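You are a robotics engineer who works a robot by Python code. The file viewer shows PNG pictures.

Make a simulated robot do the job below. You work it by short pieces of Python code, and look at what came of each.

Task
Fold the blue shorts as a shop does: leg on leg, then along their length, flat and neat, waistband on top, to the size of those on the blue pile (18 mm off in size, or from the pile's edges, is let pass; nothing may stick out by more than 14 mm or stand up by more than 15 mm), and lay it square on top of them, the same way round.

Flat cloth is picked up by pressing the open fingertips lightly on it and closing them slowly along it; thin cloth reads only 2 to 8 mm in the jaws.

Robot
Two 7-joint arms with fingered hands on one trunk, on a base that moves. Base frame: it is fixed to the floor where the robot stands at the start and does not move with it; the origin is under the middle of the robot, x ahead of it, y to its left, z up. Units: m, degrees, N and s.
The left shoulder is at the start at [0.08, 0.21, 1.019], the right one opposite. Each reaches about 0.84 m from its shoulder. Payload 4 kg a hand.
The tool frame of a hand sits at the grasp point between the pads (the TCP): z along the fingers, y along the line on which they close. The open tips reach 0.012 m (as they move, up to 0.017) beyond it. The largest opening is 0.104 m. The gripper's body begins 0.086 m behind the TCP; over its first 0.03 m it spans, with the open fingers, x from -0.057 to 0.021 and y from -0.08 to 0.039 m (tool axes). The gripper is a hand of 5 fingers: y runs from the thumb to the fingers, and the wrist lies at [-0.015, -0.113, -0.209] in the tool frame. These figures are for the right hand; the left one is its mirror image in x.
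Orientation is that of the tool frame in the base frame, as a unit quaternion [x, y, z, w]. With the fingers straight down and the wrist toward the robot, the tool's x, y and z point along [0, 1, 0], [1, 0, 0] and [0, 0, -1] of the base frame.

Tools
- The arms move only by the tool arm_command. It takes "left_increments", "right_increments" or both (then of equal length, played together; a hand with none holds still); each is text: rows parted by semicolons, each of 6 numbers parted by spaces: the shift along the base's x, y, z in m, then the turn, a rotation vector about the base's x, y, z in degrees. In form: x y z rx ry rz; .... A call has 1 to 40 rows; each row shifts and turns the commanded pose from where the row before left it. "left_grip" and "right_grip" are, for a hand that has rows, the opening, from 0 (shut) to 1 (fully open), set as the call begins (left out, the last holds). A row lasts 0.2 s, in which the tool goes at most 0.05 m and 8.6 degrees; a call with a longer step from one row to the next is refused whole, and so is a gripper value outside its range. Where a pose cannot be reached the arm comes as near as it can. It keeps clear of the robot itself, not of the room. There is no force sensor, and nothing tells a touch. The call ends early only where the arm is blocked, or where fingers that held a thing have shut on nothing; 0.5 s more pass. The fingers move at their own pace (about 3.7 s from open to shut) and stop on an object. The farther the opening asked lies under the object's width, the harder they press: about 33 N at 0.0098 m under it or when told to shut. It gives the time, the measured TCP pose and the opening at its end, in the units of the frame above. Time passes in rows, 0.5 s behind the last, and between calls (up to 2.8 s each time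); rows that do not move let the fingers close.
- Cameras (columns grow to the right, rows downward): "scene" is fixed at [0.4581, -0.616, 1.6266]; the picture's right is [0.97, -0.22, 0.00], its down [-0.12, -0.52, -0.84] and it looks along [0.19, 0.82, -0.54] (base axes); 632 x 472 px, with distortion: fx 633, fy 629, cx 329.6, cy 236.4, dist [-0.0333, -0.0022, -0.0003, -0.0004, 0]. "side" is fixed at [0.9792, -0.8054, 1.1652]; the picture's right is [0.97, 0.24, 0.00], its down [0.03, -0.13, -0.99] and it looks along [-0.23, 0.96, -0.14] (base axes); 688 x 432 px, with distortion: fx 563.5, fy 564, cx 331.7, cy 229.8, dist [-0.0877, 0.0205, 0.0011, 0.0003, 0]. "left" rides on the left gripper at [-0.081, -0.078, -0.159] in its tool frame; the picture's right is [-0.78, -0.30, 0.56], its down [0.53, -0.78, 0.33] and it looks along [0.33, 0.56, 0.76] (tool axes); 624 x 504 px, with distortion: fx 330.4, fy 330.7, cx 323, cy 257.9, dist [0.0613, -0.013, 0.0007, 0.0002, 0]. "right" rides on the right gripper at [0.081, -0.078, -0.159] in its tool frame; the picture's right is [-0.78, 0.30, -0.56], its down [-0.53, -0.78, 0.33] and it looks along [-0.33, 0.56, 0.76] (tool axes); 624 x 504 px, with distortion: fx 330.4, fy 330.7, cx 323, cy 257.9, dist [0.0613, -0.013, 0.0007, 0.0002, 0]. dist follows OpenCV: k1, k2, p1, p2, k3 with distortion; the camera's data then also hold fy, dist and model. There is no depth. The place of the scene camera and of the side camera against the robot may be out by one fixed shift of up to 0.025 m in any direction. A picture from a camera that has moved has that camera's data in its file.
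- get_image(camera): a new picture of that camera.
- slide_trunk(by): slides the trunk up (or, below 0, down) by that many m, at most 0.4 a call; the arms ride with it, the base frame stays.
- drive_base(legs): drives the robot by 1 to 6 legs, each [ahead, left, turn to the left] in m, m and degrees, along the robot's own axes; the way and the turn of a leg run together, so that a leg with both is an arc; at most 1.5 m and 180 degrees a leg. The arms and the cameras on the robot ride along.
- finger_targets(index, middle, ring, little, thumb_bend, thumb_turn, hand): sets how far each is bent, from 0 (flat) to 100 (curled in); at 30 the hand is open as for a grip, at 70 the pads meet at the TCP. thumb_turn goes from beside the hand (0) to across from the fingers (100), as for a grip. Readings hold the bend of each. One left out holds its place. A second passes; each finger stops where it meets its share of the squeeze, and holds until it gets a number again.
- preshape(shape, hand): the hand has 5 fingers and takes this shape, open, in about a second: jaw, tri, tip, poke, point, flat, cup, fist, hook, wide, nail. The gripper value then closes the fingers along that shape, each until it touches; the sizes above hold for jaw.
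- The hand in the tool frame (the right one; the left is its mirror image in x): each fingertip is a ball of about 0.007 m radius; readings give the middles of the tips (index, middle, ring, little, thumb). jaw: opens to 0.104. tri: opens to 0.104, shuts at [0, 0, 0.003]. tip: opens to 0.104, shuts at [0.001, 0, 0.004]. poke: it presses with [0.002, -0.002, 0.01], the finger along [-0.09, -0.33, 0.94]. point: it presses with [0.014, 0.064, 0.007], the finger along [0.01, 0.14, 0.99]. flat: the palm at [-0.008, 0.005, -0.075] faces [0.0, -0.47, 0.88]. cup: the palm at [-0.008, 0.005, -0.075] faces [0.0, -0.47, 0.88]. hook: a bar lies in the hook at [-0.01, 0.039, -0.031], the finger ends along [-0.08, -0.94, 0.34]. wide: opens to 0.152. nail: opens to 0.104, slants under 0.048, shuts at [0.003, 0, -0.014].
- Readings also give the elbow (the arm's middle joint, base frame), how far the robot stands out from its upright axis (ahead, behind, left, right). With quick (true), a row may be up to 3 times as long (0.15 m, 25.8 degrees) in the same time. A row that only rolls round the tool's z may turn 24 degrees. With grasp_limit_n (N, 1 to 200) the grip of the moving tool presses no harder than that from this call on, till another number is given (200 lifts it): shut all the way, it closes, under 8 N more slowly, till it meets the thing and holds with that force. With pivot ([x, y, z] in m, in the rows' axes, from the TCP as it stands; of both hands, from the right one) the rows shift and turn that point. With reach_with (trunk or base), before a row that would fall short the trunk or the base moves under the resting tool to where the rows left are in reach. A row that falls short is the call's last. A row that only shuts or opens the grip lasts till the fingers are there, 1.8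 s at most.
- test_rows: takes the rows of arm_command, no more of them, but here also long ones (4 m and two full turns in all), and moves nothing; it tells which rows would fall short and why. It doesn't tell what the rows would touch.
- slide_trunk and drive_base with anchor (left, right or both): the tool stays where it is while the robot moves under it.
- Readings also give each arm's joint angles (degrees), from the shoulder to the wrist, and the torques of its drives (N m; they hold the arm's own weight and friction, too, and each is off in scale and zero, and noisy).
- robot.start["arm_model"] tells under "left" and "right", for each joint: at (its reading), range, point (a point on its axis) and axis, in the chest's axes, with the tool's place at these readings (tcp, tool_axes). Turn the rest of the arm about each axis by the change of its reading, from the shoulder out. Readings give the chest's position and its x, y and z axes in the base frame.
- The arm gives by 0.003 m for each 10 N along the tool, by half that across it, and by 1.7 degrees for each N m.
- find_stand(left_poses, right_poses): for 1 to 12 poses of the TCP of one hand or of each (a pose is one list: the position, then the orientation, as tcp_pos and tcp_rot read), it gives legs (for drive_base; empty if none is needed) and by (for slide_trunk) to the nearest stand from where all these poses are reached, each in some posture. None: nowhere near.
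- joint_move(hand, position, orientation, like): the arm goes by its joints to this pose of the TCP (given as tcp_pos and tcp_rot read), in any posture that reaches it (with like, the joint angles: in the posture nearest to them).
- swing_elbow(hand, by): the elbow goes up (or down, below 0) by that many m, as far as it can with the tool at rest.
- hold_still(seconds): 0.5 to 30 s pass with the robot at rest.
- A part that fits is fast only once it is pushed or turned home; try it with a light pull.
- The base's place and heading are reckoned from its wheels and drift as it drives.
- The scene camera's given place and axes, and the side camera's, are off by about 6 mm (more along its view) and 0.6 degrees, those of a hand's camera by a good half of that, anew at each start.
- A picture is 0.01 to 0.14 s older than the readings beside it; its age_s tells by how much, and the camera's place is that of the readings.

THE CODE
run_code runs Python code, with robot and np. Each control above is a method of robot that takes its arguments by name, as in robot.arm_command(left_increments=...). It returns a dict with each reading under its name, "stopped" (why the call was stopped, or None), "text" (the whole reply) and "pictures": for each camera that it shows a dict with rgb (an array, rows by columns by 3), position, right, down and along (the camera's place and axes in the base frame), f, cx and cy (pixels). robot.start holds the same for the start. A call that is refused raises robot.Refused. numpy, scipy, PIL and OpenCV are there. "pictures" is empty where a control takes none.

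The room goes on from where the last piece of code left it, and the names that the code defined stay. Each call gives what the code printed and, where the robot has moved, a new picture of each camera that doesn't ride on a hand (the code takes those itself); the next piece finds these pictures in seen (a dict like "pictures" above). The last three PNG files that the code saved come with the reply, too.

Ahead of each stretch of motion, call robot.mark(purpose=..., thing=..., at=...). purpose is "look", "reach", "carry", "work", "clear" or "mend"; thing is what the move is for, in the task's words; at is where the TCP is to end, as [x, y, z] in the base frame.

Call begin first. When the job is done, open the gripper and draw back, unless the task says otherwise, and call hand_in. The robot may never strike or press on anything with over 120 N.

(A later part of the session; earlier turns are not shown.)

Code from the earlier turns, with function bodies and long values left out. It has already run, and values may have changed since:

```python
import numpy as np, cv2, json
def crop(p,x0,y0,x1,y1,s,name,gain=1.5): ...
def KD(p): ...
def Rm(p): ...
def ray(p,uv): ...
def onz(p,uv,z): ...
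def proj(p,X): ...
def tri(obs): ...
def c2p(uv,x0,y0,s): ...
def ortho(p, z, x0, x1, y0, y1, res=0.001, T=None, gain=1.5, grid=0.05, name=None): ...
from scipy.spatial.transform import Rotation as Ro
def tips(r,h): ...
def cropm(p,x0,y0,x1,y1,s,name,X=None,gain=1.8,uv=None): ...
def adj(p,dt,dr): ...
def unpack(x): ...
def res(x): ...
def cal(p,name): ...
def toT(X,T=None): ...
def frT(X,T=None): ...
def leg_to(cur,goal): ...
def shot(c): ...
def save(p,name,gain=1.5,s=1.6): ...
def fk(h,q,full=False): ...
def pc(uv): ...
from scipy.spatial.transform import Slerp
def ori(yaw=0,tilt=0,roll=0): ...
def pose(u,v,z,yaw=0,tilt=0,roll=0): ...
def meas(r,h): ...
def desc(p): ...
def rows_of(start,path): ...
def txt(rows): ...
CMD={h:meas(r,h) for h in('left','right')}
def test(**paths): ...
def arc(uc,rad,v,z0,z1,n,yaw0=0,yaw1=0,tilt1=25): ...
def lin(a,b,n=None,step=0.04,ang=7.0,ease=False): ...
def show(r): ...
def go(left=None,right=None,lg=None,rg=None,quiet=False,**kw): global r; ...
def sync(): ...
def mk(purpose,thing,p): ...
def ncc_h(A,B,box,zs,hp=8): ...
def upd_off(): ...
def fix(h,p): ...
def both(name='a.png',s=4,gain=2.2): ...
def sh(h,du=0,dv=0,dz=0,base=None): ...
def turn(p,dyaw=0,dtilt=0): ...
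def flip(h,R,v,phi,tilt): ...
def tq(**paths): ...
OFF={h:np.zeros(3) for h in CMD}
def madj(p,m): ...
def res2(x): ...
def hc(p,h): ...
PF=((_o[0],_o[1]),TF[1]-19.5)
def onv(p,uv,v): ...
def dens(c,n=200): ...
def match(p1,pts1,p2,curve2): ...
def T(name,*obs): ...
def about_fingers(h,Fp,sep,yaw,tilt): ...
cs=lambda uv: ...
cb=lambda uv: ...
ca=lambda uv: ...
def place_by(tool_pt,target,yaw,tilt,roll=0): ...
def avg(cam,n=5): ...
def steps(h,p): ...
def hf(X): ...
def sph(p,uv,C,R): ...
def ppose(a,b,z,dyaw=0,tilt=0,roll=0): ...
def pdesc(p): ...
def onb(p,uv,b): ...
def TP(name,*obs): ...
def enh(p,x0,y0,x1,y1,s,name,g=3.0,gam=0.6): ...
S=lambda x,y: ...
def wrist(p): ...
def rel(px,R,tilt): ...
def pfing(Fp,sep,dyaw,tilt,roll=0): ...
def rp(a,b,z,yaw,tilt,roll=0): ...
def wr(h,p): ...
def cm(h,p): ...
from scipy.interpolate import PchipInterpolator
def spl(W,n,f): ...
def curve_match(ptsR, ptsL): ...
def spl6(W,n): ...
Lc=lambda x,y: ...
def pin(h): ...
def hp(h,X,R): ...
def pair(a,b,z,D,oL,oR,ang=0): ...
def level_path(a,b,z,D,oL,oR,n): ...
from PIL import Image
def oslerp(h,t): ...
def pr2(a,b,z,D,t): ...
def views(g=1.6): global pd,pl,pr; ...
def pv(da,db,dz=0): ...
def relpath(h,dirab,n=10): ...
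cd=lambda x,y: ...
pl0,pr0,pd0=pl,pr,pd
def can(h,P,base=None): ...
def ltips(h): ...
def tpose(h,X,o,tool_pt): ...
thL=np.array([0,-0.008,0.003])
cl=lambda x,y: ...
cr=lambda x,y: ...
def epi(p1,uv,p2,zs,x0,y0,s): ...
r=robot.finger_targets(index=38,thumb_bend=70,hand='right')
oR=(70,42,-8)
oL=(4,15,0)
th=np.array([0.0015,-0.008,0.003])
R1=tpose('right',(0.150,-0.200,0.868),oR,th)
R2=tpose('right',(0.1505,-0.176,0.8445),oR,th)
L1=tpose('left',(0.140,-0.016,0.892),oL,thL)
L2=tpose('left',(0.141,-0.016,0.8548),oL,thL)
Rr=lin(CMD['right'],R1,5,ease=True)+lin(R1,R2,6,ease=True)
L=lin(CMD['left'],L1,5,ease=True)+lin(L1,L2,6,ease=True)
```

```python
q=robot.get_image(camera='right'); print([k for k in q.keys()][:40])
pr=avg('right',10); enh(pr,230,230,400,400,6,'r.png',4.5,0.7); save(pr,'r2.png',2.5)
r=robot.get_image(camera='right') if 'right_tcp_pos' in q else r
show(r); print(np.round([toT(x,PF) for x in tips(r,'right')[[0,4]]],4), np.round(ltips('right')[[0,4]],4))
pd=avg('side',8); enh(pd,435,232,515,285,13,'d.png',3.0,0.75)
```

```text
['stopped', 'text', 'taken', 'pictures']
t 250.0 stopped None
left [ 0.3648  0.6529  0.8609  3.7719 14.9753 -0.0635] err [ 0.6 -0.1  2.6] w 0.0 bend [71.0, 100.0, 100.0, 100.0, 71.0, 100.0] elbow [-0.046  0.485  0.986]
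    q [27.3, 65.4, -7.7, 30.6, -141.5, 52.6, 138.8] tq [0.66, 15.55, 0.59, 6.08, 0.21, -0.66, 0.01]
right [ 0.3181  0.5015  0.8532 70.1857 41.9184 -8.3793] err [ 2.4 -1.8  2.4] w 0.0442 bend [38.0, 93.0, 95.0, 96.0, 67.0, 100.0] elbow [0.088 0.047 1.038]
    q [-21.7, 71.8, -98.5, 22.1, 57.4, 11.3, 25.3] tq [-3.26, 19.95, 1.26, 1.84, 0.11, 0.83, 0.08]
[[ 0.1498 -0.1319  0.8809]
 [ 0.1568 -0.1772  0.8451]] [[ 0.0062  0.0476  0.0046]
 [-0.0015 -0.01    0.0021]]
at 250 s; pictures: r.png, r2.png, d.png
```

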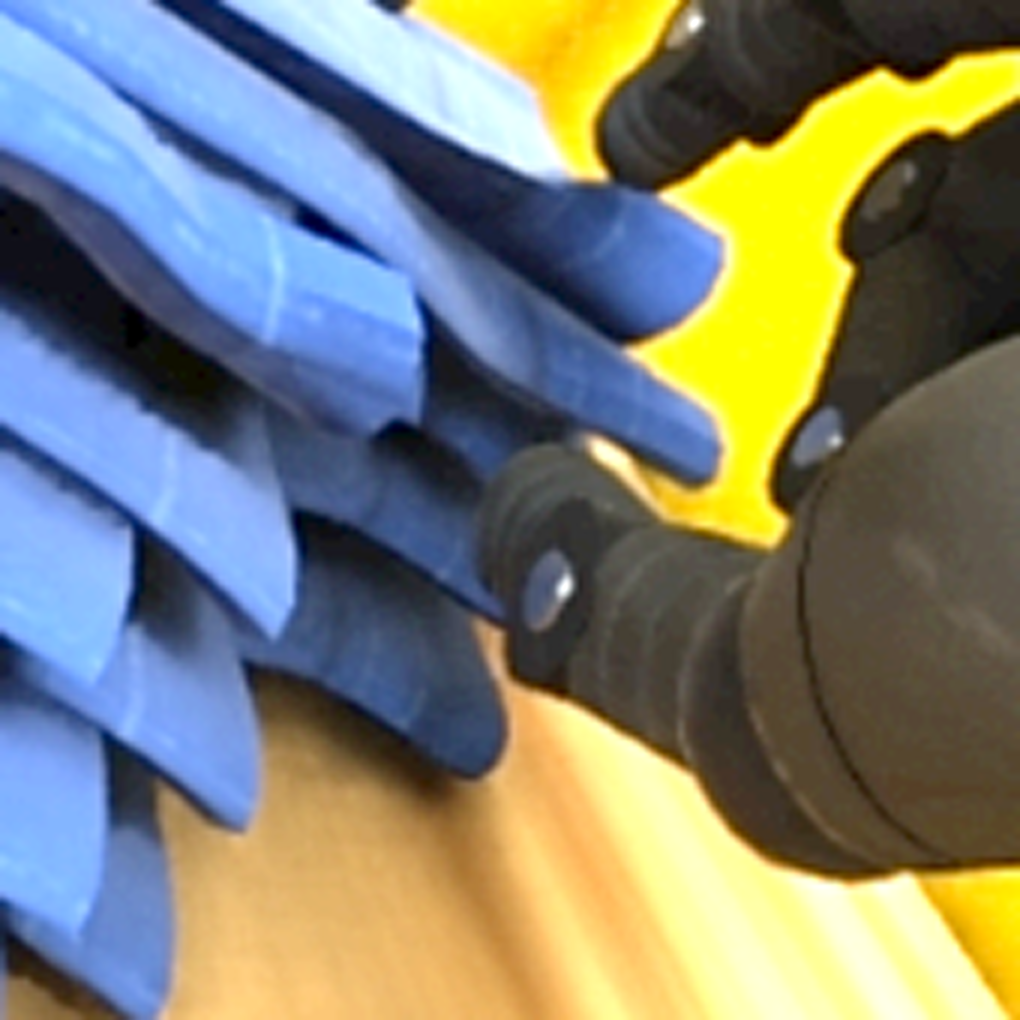

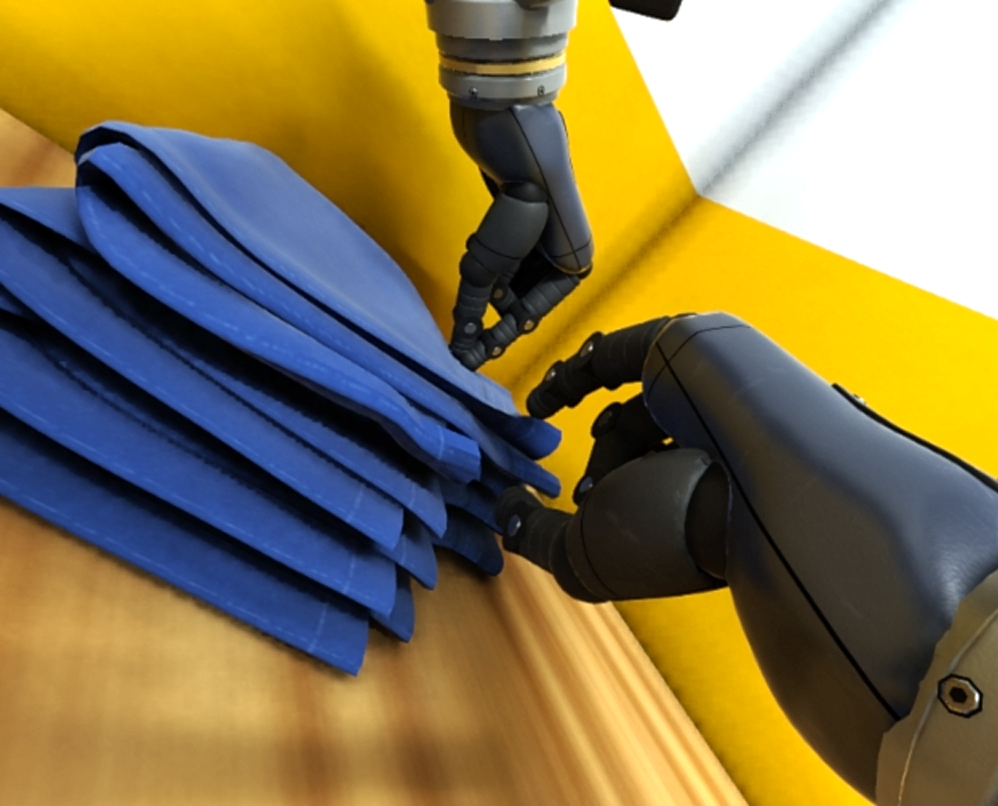

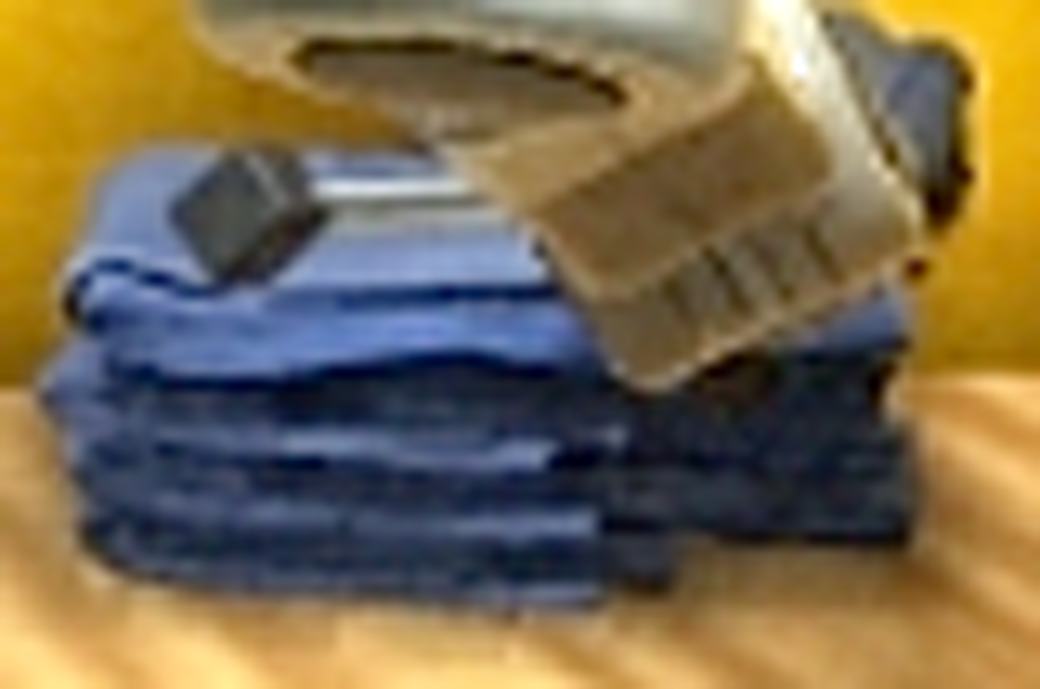

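```python
cr=lambda x,y:(pr,c2p((x,y),230,230,6))
for nm,q,z in(('top outer hem',(95,685),0.835),('top inner hem',(275,638),0.8372),('2 outer',(75,940),0.820),('2 inner',(240,828),0.8225)):
    print(nm,np.round(toT(onz(*cr(*q),z)[0],PF),4))
for nm,q,z in(('3 outer',(357,672),0.8055),('2 outer',(390,615),0.820),('top outer',(394,552),0.835)):
    print(nm,np.round(toT(onz(pr,pc(q),z)[0],PF),4))
def sidecrop(p,name):
    enh(p,432,232,515,285,12,name,3.0,0.75)
import cv2
A=Image.open('d.png')
sidecrop(pd0,'a.png'); sidecrop(pd,'b.png')
a=np.array(Image.open('a.png'));b=np.array(Image.open('b.png'));Image.fromarray(np.vstack([a,b])).save('d.png')
print(toT(pr['position'],PF))
```

```text
top outer hem [ 0.1055 -0.2077  0.835 ]
top inner hem [ 0.1227 -0.1917  0.8372]
2 outer [ 0.1161 -0.213   0.82  ]
2 inner [ 0.1315 -0.1947  0.8225]
3 outer [ 0.1178 -0.2182  0.8055]
2 outer [ 0.1169 -0.2114  0.82  ]
top outer [ 0.1058 -0.2081  0.835 ]
[ 0.0441 -0.3268  0.9066]
at 250 s; pictures: a.png, b.png, d.png
```

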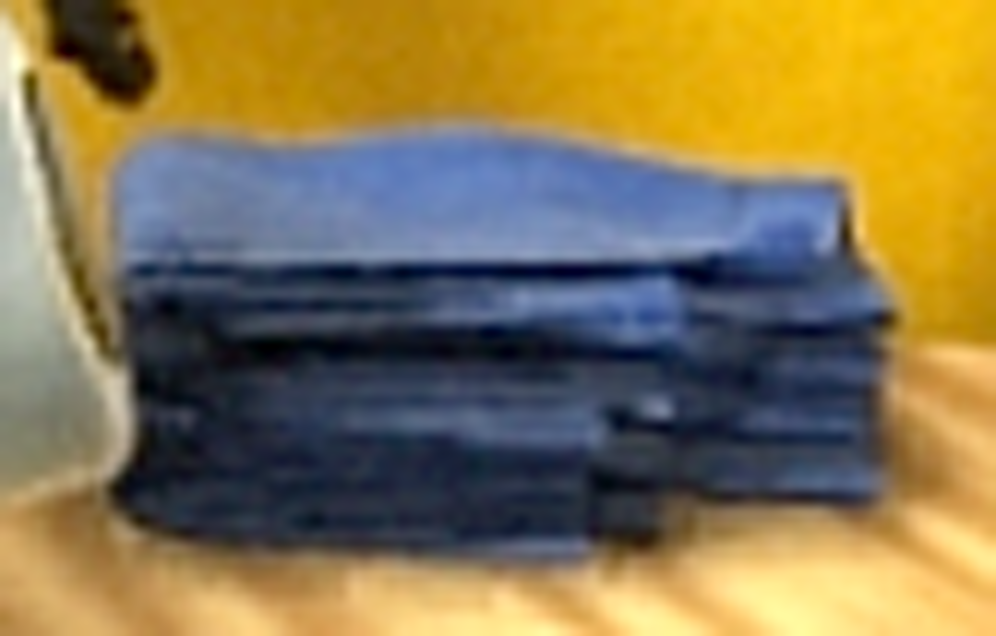

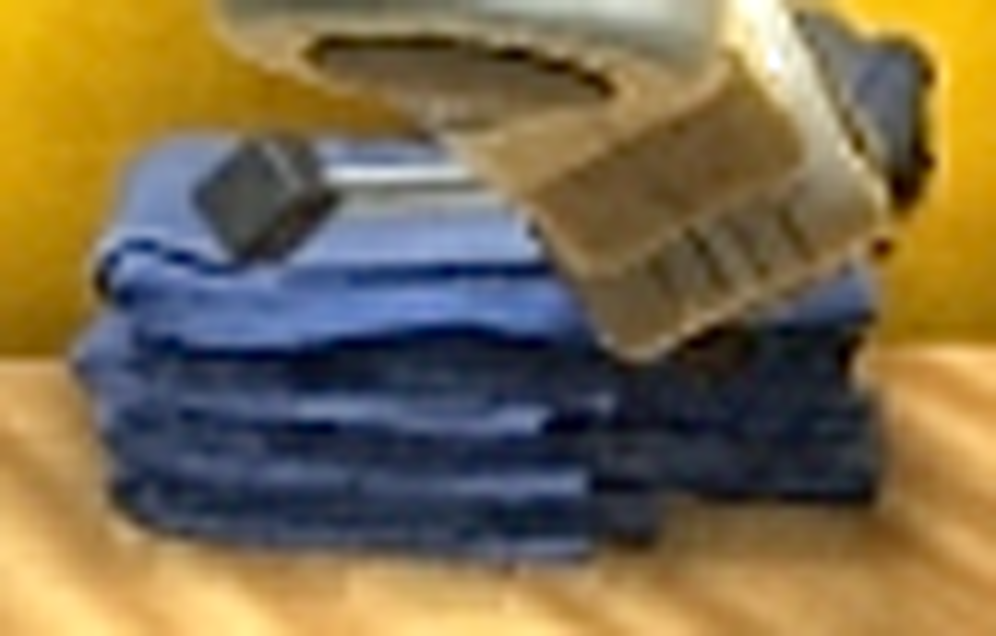

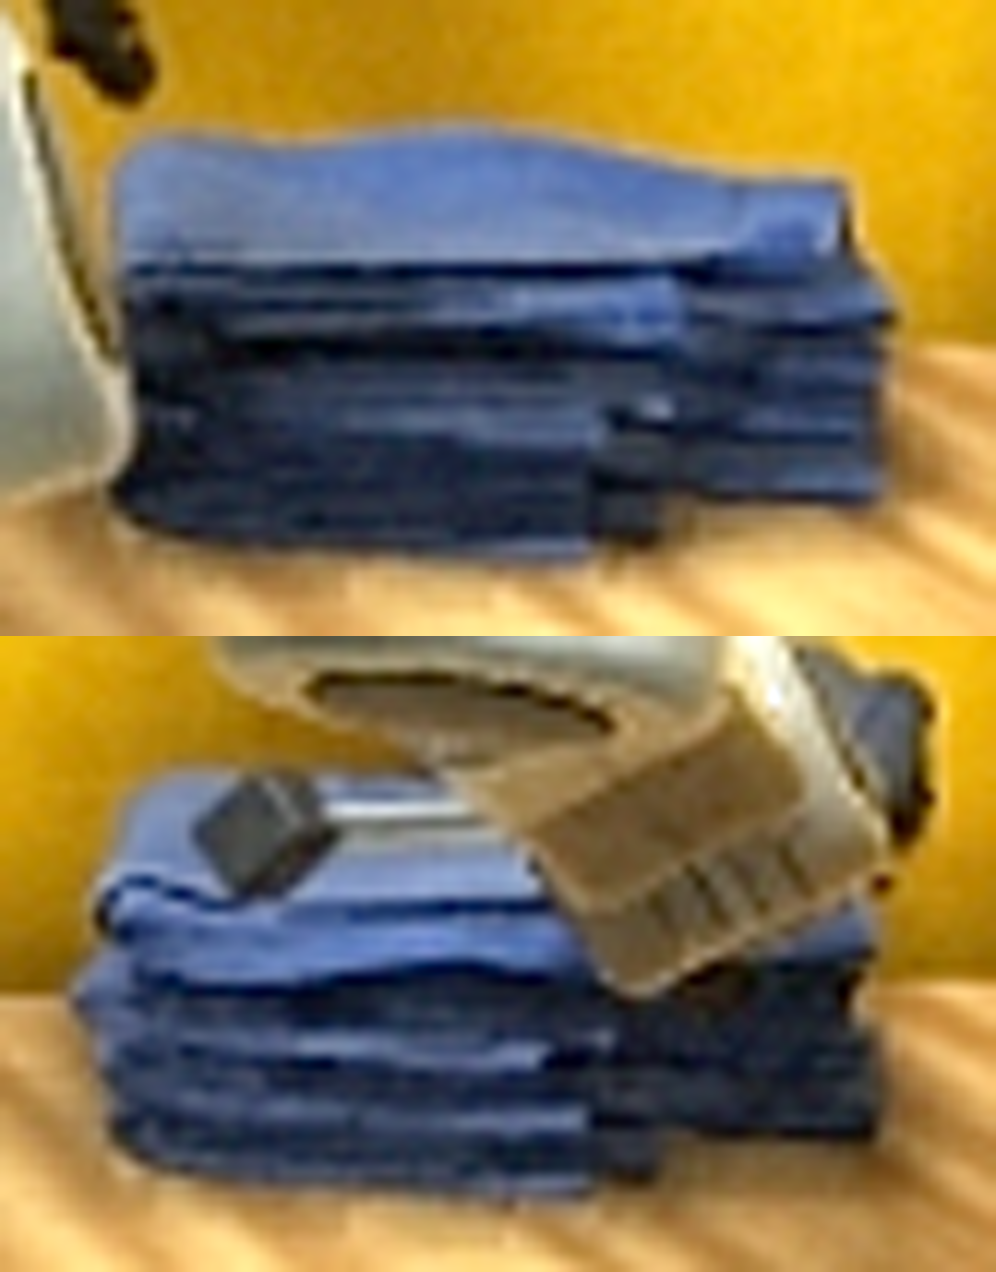

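```python
P0=CMD['right']
R1=(P0[0]+pv(0.012,-0.014,0.006),P0[1]); R2=tpose('right',(0.13,-0.245,0.89),(58,38,0),th)
Rr=lin(P0,R1,2)+lin(R1,R2,5,ease=True)
print(steps('right',Rr))
if tq(right=Rr):
    mk('mend','top pair of the blue pile',rp(-0.005,-0.16,0.845,0,0,0))
    go(right=Rr)
    r=robot.slide_trunk(by=0.06,anchor='both'); print(r['stopped'],r['chest position']); show(r)
    print(np.round([toT(x,PF) for x in tips(r,'left')[[0,4]]],4))
    pr=avg('right',10); save(pr,'r2.png',2.5); enh(pr,60,120,360,400,3.5,'r.png',3.2,0.75)
```

```text
(2.440192380499341, np.float64(0.018065415913613016))
every row is in reach
t 252.5 stopped None
left [ 0.3643  0.653   0.8609  3.759  14.9121  0.0341] err [ 0.1 -0.   2.6] w 0.0 bend [70.0, 100.0, 100.0, 100.0, 70.0, 100.0] elbow [-0.046  0.485  0.986]
    q [27.3, 65.4, -7.7, 30.7, -141.6, 52.7, 138.9] tq [0.19, 15.51, 0.71, 6.14, 0.42, -0.5, 0.03]
right [ 0.2735  0.4432  0.8967 58.1644 37.7394 -0.3317] err [-1.2 -1.7  0.8] w 0.0407 bend [38.0, 93.0, 95.0, 96.0, 71.0, 100.0] elbow [ 0.039 -0.013  0.921]
    q [-13.7, 48.9, -41.1, 61.8, 21.4, -26.3, 8.7] tq [-0.34, 18.05, 1.66, 6.56, 0.04, 0.97, -0.12]
None [0.6179, 0.3391, 1.1884]
t 254.0 stopped None
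left [ 0.364   0.653   0.8604  3.7719 14.9753 -0.0635] err [-0.3 -0.   2.1] w 0.0 bend [71.0, 100.0, 100.0, 100.0, 70.0, 100.0] elbow [-0.045  0.478  1.037]
    q [26.2, 63.6, -4.5, 22.4, -138.9, 45.1, 130.3] tq [0.23, 15.09, 0.28, 6.07, 0.26, -0.41, 0.04]
right [ 0.273   0.4432  0.8965 58.1644 37.7394 -0.3317] err [-1.6 -1.8  0.6] w 0.0407 bend [38.0, 93.0, 95.0, 96.0, 71.0, 100.0] elbow [ 0.027 -0.015  0.968]
    q [-14.6, 45.5, -42.4, 55.0, 21.2, -17.0, 7.5] tq [0.02, 17.87, 2.13, 7.42, -0.06, 0.74, -0.05]
[[ 0.1514 -0.0138  0.8574]
 [ 0.1438 -0.0081  0.8594]]
at 254 s; pictures: scene, side, r2.png, r.png
```

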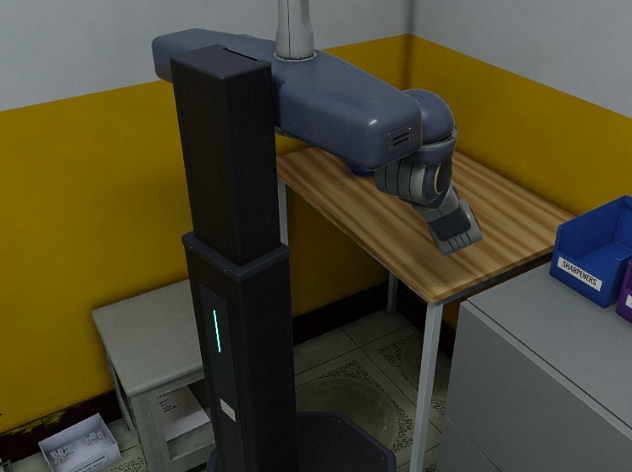

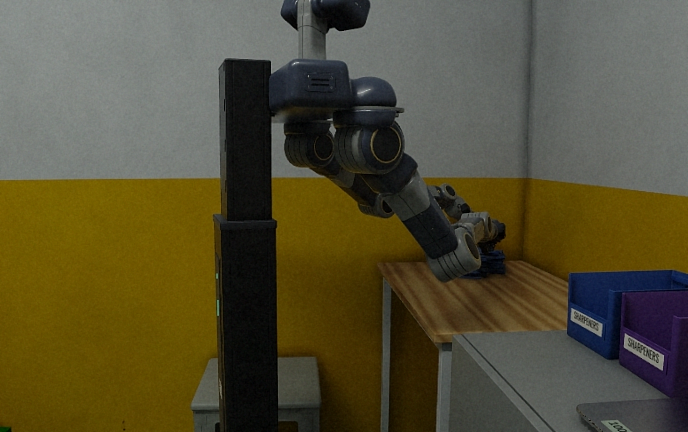

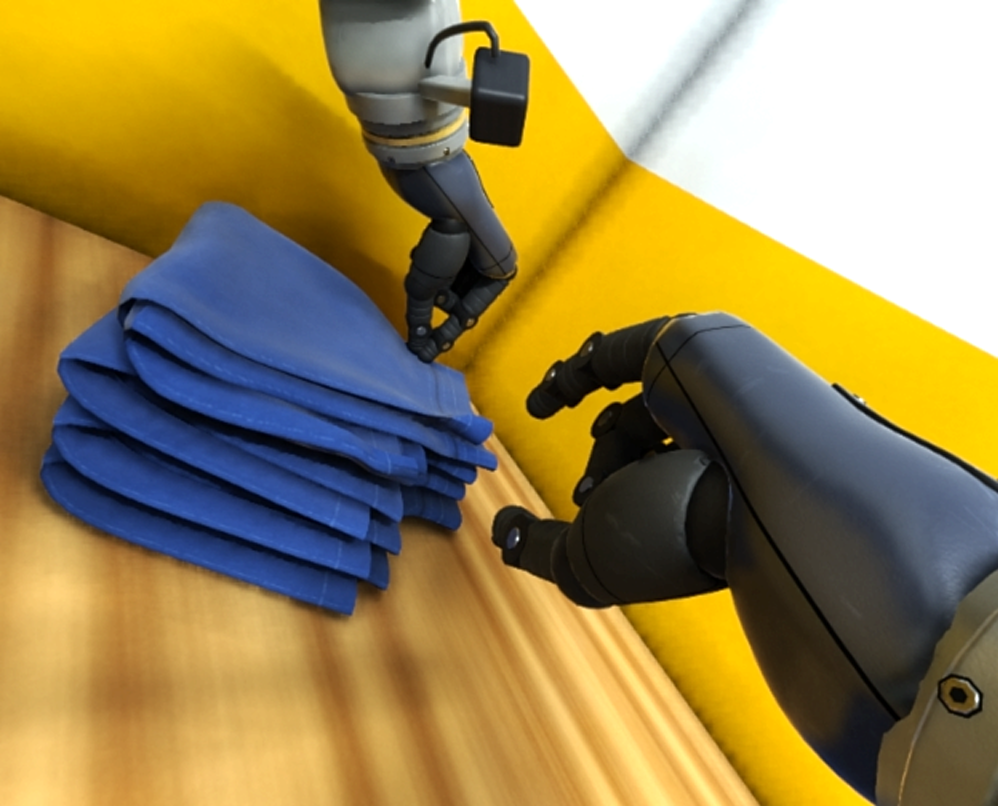

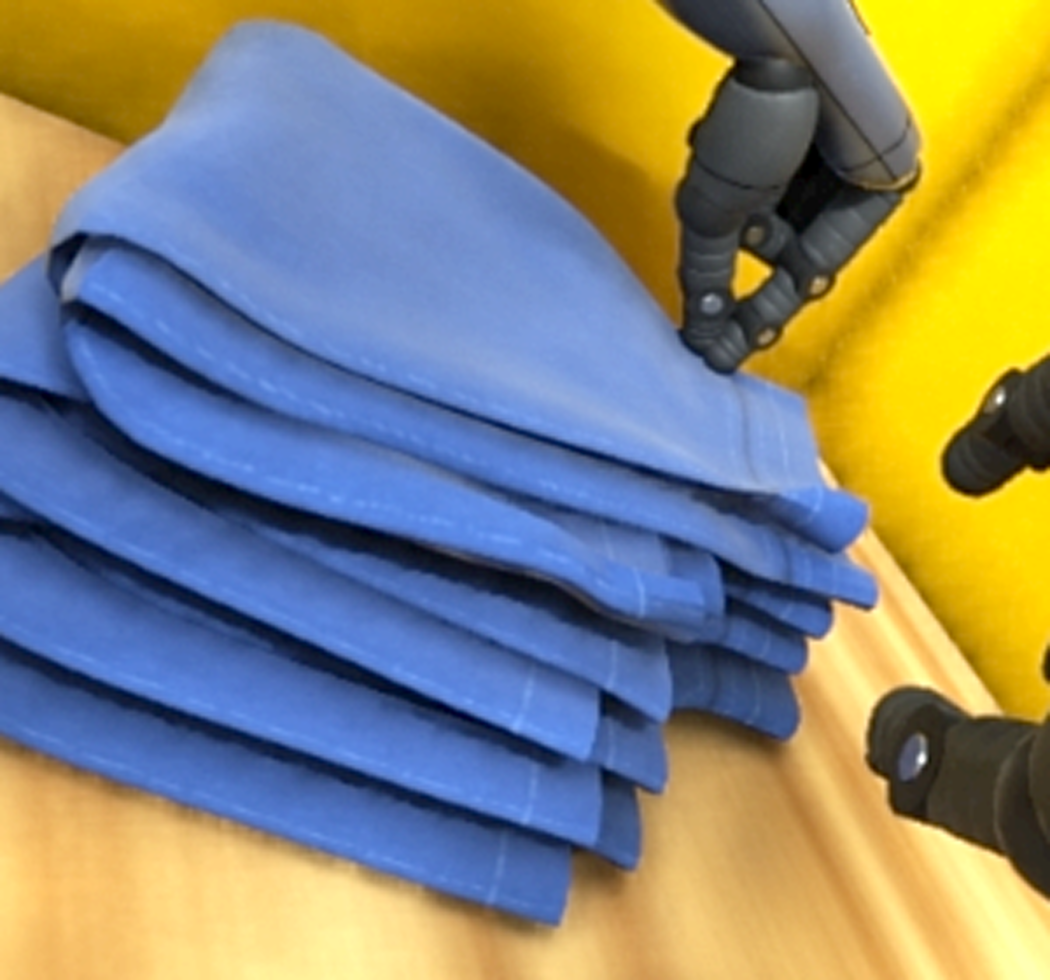

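```python
enh(pr,15,170,135,330,6.5,'r.png',3.2,0.75)
cr=lambda x,y:(pr,c2p((x,y),60,120,3.5))
for nm,q,z in(('top outer hem',(587,760),0.835),('top inner hem',(665,722),0.8372),('2 outer',(595,845),0.820),('3 outer',(558,924),0.805),('top waist',(828,632),0.84)):
    print(nm,np.round(toT(onz(*cr(*q),z)[0],PF),4))
print('FO',np.round(toT(onz(pr,pc((62,358)),0.838)[0],PF),4))
for o in((-19.5,30,45),(-10,32,45),(0,35,40),(10,38,35),(-10,25,55)):
    P=tpose('right',(-0.03,-0.16,0.839),o,th); print(o,can('right',P),np.round(wr('right',P),3),np.round(cm('right',P),3))
```

```text
top outer hem [ 0.1056 -0.2073  0.835 ]
top inner hem [ 0.1234 -0.1904  0.8372]
2 outer [ 0.1166 -0.2116  0.82  ]
3 outer [ 0.1177 -0.2181  0.805 ]
top waist [ 0.1818 -0.1283  0.84  ]
FO [-0.0125 -0.1709  0.838 ]
(-19.5, 30, 45) False [-0.056  0.477  0.905] [-0.009  0.569  0.95 ]
(-10, 32, 45) False [-0.039  0.445  0.899] [-0.009  0.544  0.945]
(0, 35, 40) False [-0.025  0.427  0.902] [-0.009  0.532  0.941]
(10, 38, 35) True [-0.009  0.411  0.902] [-0.009  0.519  0.935]
(-10, 25, 55) False [-0.022  0.42   0.891] [0.005 0.512 0.951]
at 254 s; pictures: scene, side, r.png
```

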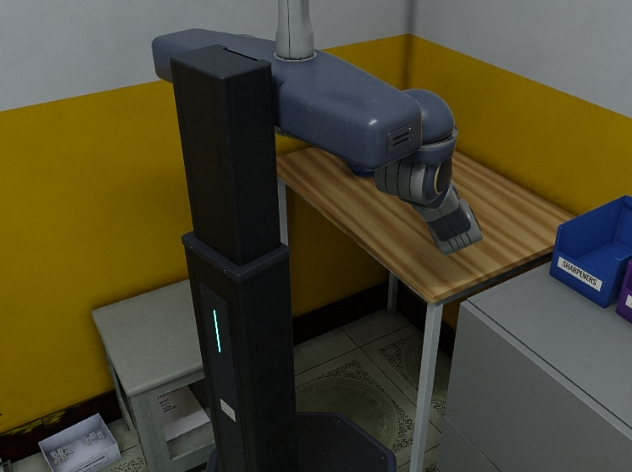

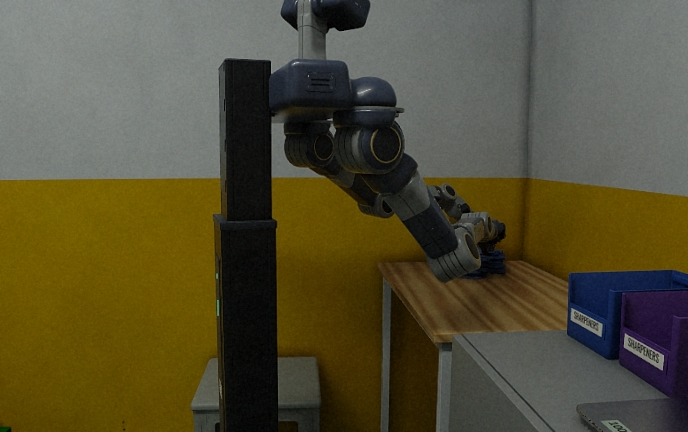

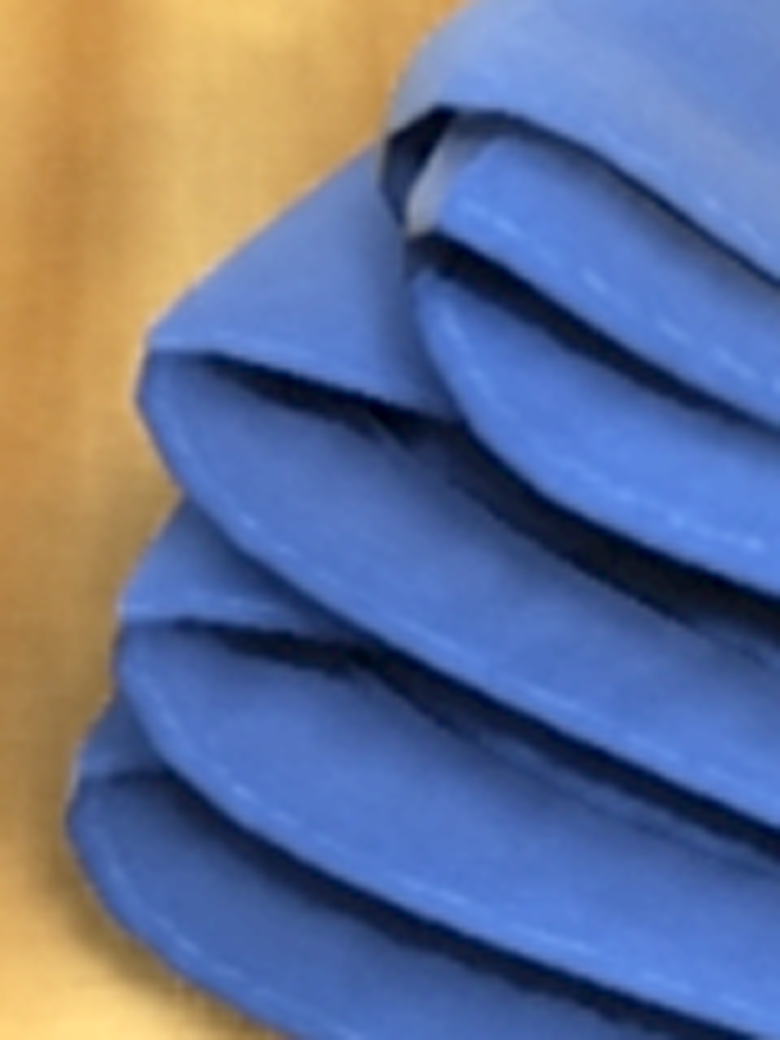

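```python
oR=(16,44,28)
m=meas(r,'right'); 
Ra=tpose('right',(0.03,-0.245,0.888),(34,41,16),th); Rb=tpose('right',(-0.036,-0.185,0.866),oR,th); Rc=tpose('right',(-0.030,-0.152,0.840),oR,th); Rd=tpose('right',(-0.013,-0.154,0.839),oR,th)
keys=[CMD['right'],Ra,Rb,Rc]
def through(keys,n):
    s=np.linspace(0,1,len(keys)); I=PchipInterpolator(s,np.array([k[0] for k in keys])); sl=Slerp(s,Ro.concatenate([k[1] for k in keys]))
    return [(I(t),sl(min(t,1))) for t in np.arange(1,n+1)/n]
Rr=through(keys,13)+lin(Rc,Rd,5)
print(steps('right',Rr),np.round(wr('right',Rc),3),np.round(cm('right',Rc),3))
it=np.array([0.006,0.048,0.005])
for P in Rr[::2]: print(np.round(toT(P[0]+P[1].apply(th),PF),3),np.round(toT(P[0]+P[1].apply(it),PF),3))
ok=tq(right=Rr)
```

```text
(4.31743959365608, np.float64(0.02577118027185834)) [-0.01   0.418  0.895] [-0.016  0.529  0.92 ]
[ 0.104 -0.243  0.888] [ 0.114 -0.199  0.922]
[ 0.057 -0.243  0.888] [ 0.074 -0.203  0.923]
[ 0.018 -0.24   0.885] [ 0.041 -0.204  0.922]
[-0.021 -0.209  0.875] [ 0.006 -0.178  0.913]
[-0.036 -0.18   0.863] [-0.006 -0.152  0.902]
[-0.035 -0.162  0.851] [-0.005 -0.135  0.89 ]
[-0.029 -0.15   0.839] [ 0.    -0.123  0.878]
[-0.023 -0.151  0.838] [ 0.007 -0.123  0.877]
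[-0.016 -0.151  0.838] [ 0.014 -0.124  0.877]
right hand would fall short: row 13 (row 13: joint 4 at its end (1 is at the shoulder); short by 0.009 m and 0.0 degrees; the last pose is in reach with the trunk moved by -0.15 m; with reach_with the robot looks for a place from which the rows are in reach)
at 254 s; pictures: scene, side
```

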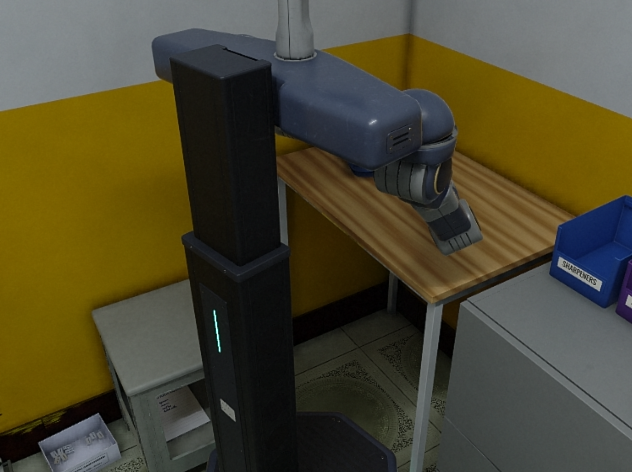

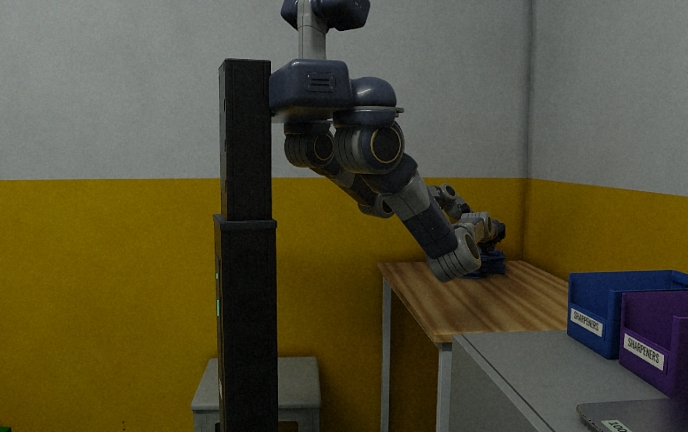

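```python
import copy
oL_=copy.deepcopy(OFF['left']); upd_off(); OFF['left']=oL_
oR=(24,42,30)
Ra=tpose('right',(0.03,-0.245,0.888),(38,40,16),th); Rb=tpose('right',(-0.036,-0.19,0.866),oR,th); Rc=tpose('right',(-0.031,-0.156,0.840),oR,th); Rd=tpose('right',(-0.013,-0.158,0.839),oR,th)
Rr=through([CMD['right'],Ra,Rb,Rc],13)+lin(Rc,Rd,6)
print(steps('right',Rr),np.round(wr('right',Rd),3))
if tq(right=Rr):
    go(right=Rr)
    for h in('left','right'): print(h,np.round([toT(x,PF) for x in tips(r,h)[[0,4]]],4))
    robot.get_image(camera='right')
    pr=avg('right',10); save(pr,'r2.png',2.5); pd=avg('side',8); sidecrop(pd,'d.png')
```

```text
(3.6892889959320487, np.float64(0.025670688809944664)) [0.036 0.382 0.898]
every row is in reach
t 258.3 stopped None
left [ 0.3639  0.6531  0.8606  3.7719 14.9753 -0.0635] err [-0.3  0.1  2.3] w 0.0 bend [71.0, 100.0, 100.0, 100.0, 70.0, 100.0] elbow [-0.045  0.478  1.037]
    q [26.1, 63.7, -4.6, 22.3, -139.0, 45.0, 130.4] tq [0.42, 15.81, 0.54, 6.11, 0.35, -0.36, 0.02]
right [ 0.169   0.5704  0.8456 24.388  42.0473 29.5601] err [-2.1 -0.6  0.5] w 0.0396 bend [38.0, 93.0, 95.0, 96.0, 69.0, 100.0] elbow [-0.068  0.11   0.989]
    q [-54.3, 52.2, -9.0, 17.1, -114.2, -25.4, 148.6] tq [1.58, 20.05, -0.62, 7.65, -0.39, -0.88, -0.04]
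left [[ 0.1513 -0.0137  0.8576]
 [ 0.1437 -0.008   0.8596]]
right [[ 0.0121 -0.1254  0.8768]
 [-0.0104 -0.1596  0.841 ]]
at 259 s; pictures: scene, side, r2.png, d.png
```

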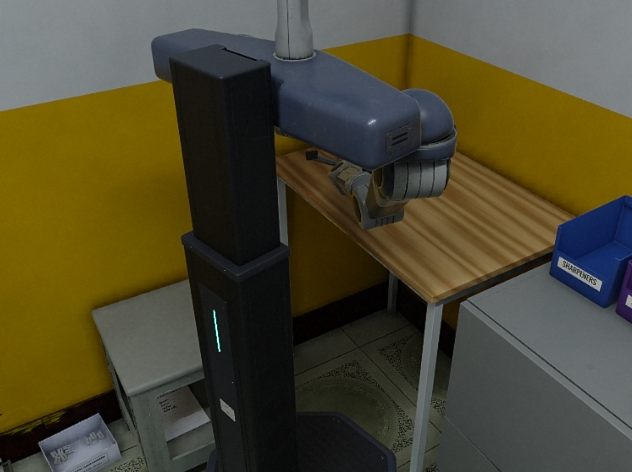

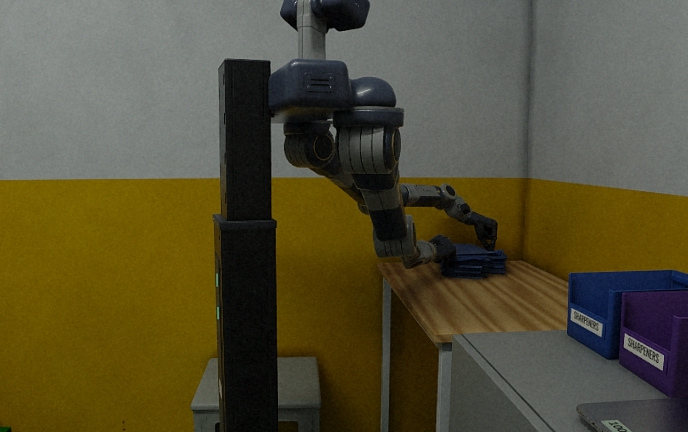

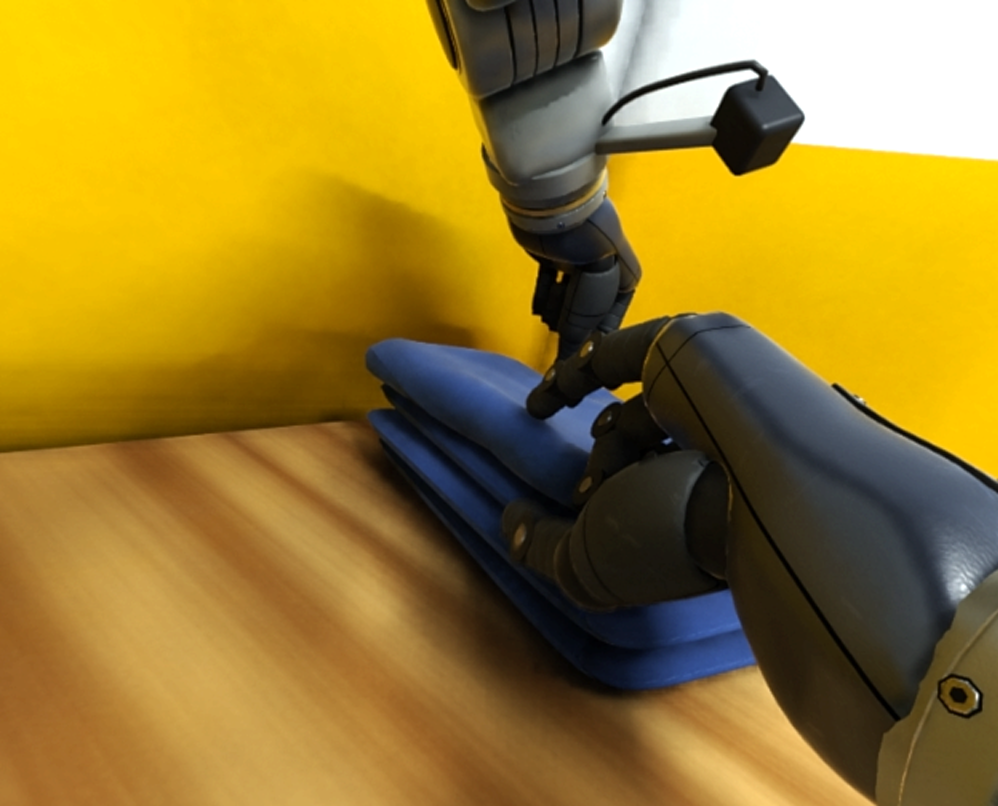

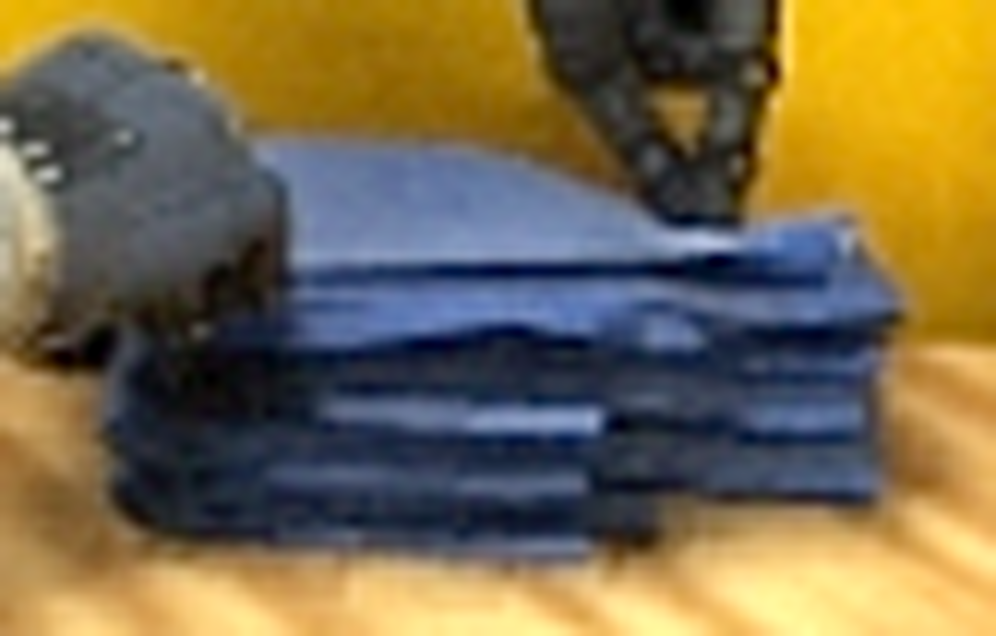

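```python
P1=CMD['left']; La=(P1[0]+np.array([0,0,0.03]),P1[1]); VL=rp(0.035,-0.035,0.935,4,14,0)
L=through([P1,La,VL],8)
Re=tpose('right',(-0.022,-0.162,0.842),oR,th); Rf=tpose('right',(-0.020,-0.163,0.854),oR,th)
Rr=lin(CMD['right'],Re,3)+lin(Re,Rf,5)
print(steps('left',L))
if tq(left=L,right=Rr):
    mk('reach','fold of the blue shorts',rp(0.015,-0.014,0.865,4,14,0))
    go(left=L,right=Rr); robot.get_image(camera='left')
    pl=avg('left',8); pr=avg('right',10); save(pl,'l.png',2.5); enh(pr,210,190,430,400,4.8,'r.png',3.5,0.75); ortho(pl,0.858,-0.05,0.24,-0.22,0.05,0.0003,PF,gain=3,name='o.png')
```

```text
(0.2500009620556682, np.float64(0.044340729911008916))
every row is in reach
t 260.8 stopped None
left [ 0.2499  0.6697  0.9365  3.9913 13.8244 -0.0285] err [-0.5 -0.1  1.5] w 0.0 bend [70.0, 96.0, 98.0, 99.0, 71.0, 100.0] elbow [-0.111  0.487  0.983]
    q [38.5, 50.7, -7.5, 62.0, -142.5, 71.6, 141.7] tq [0.66, 15.02, 1.08, 5.66, 0.6, -0.73, 0.0]
right [ 0.1624  0.5679  0.8608 24.388  42.0473 29.5601] err [-0.4 -0.8  0.7] w 0.0405 bend [38.0, 93.0, 95.0, 96.0, 70.0, 100.0] elbow [-0.079  0.101  0.976]
    q [-55.7, 48.7, -2.9, 26.1, -108.3, -22.9, 136.2] tq [-0.9, 18.91, -0.32, 8.55, -0.33, -0.38, -0.06]
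at 261 s; pictures: scene, side, l.png, r.png, o.png
```

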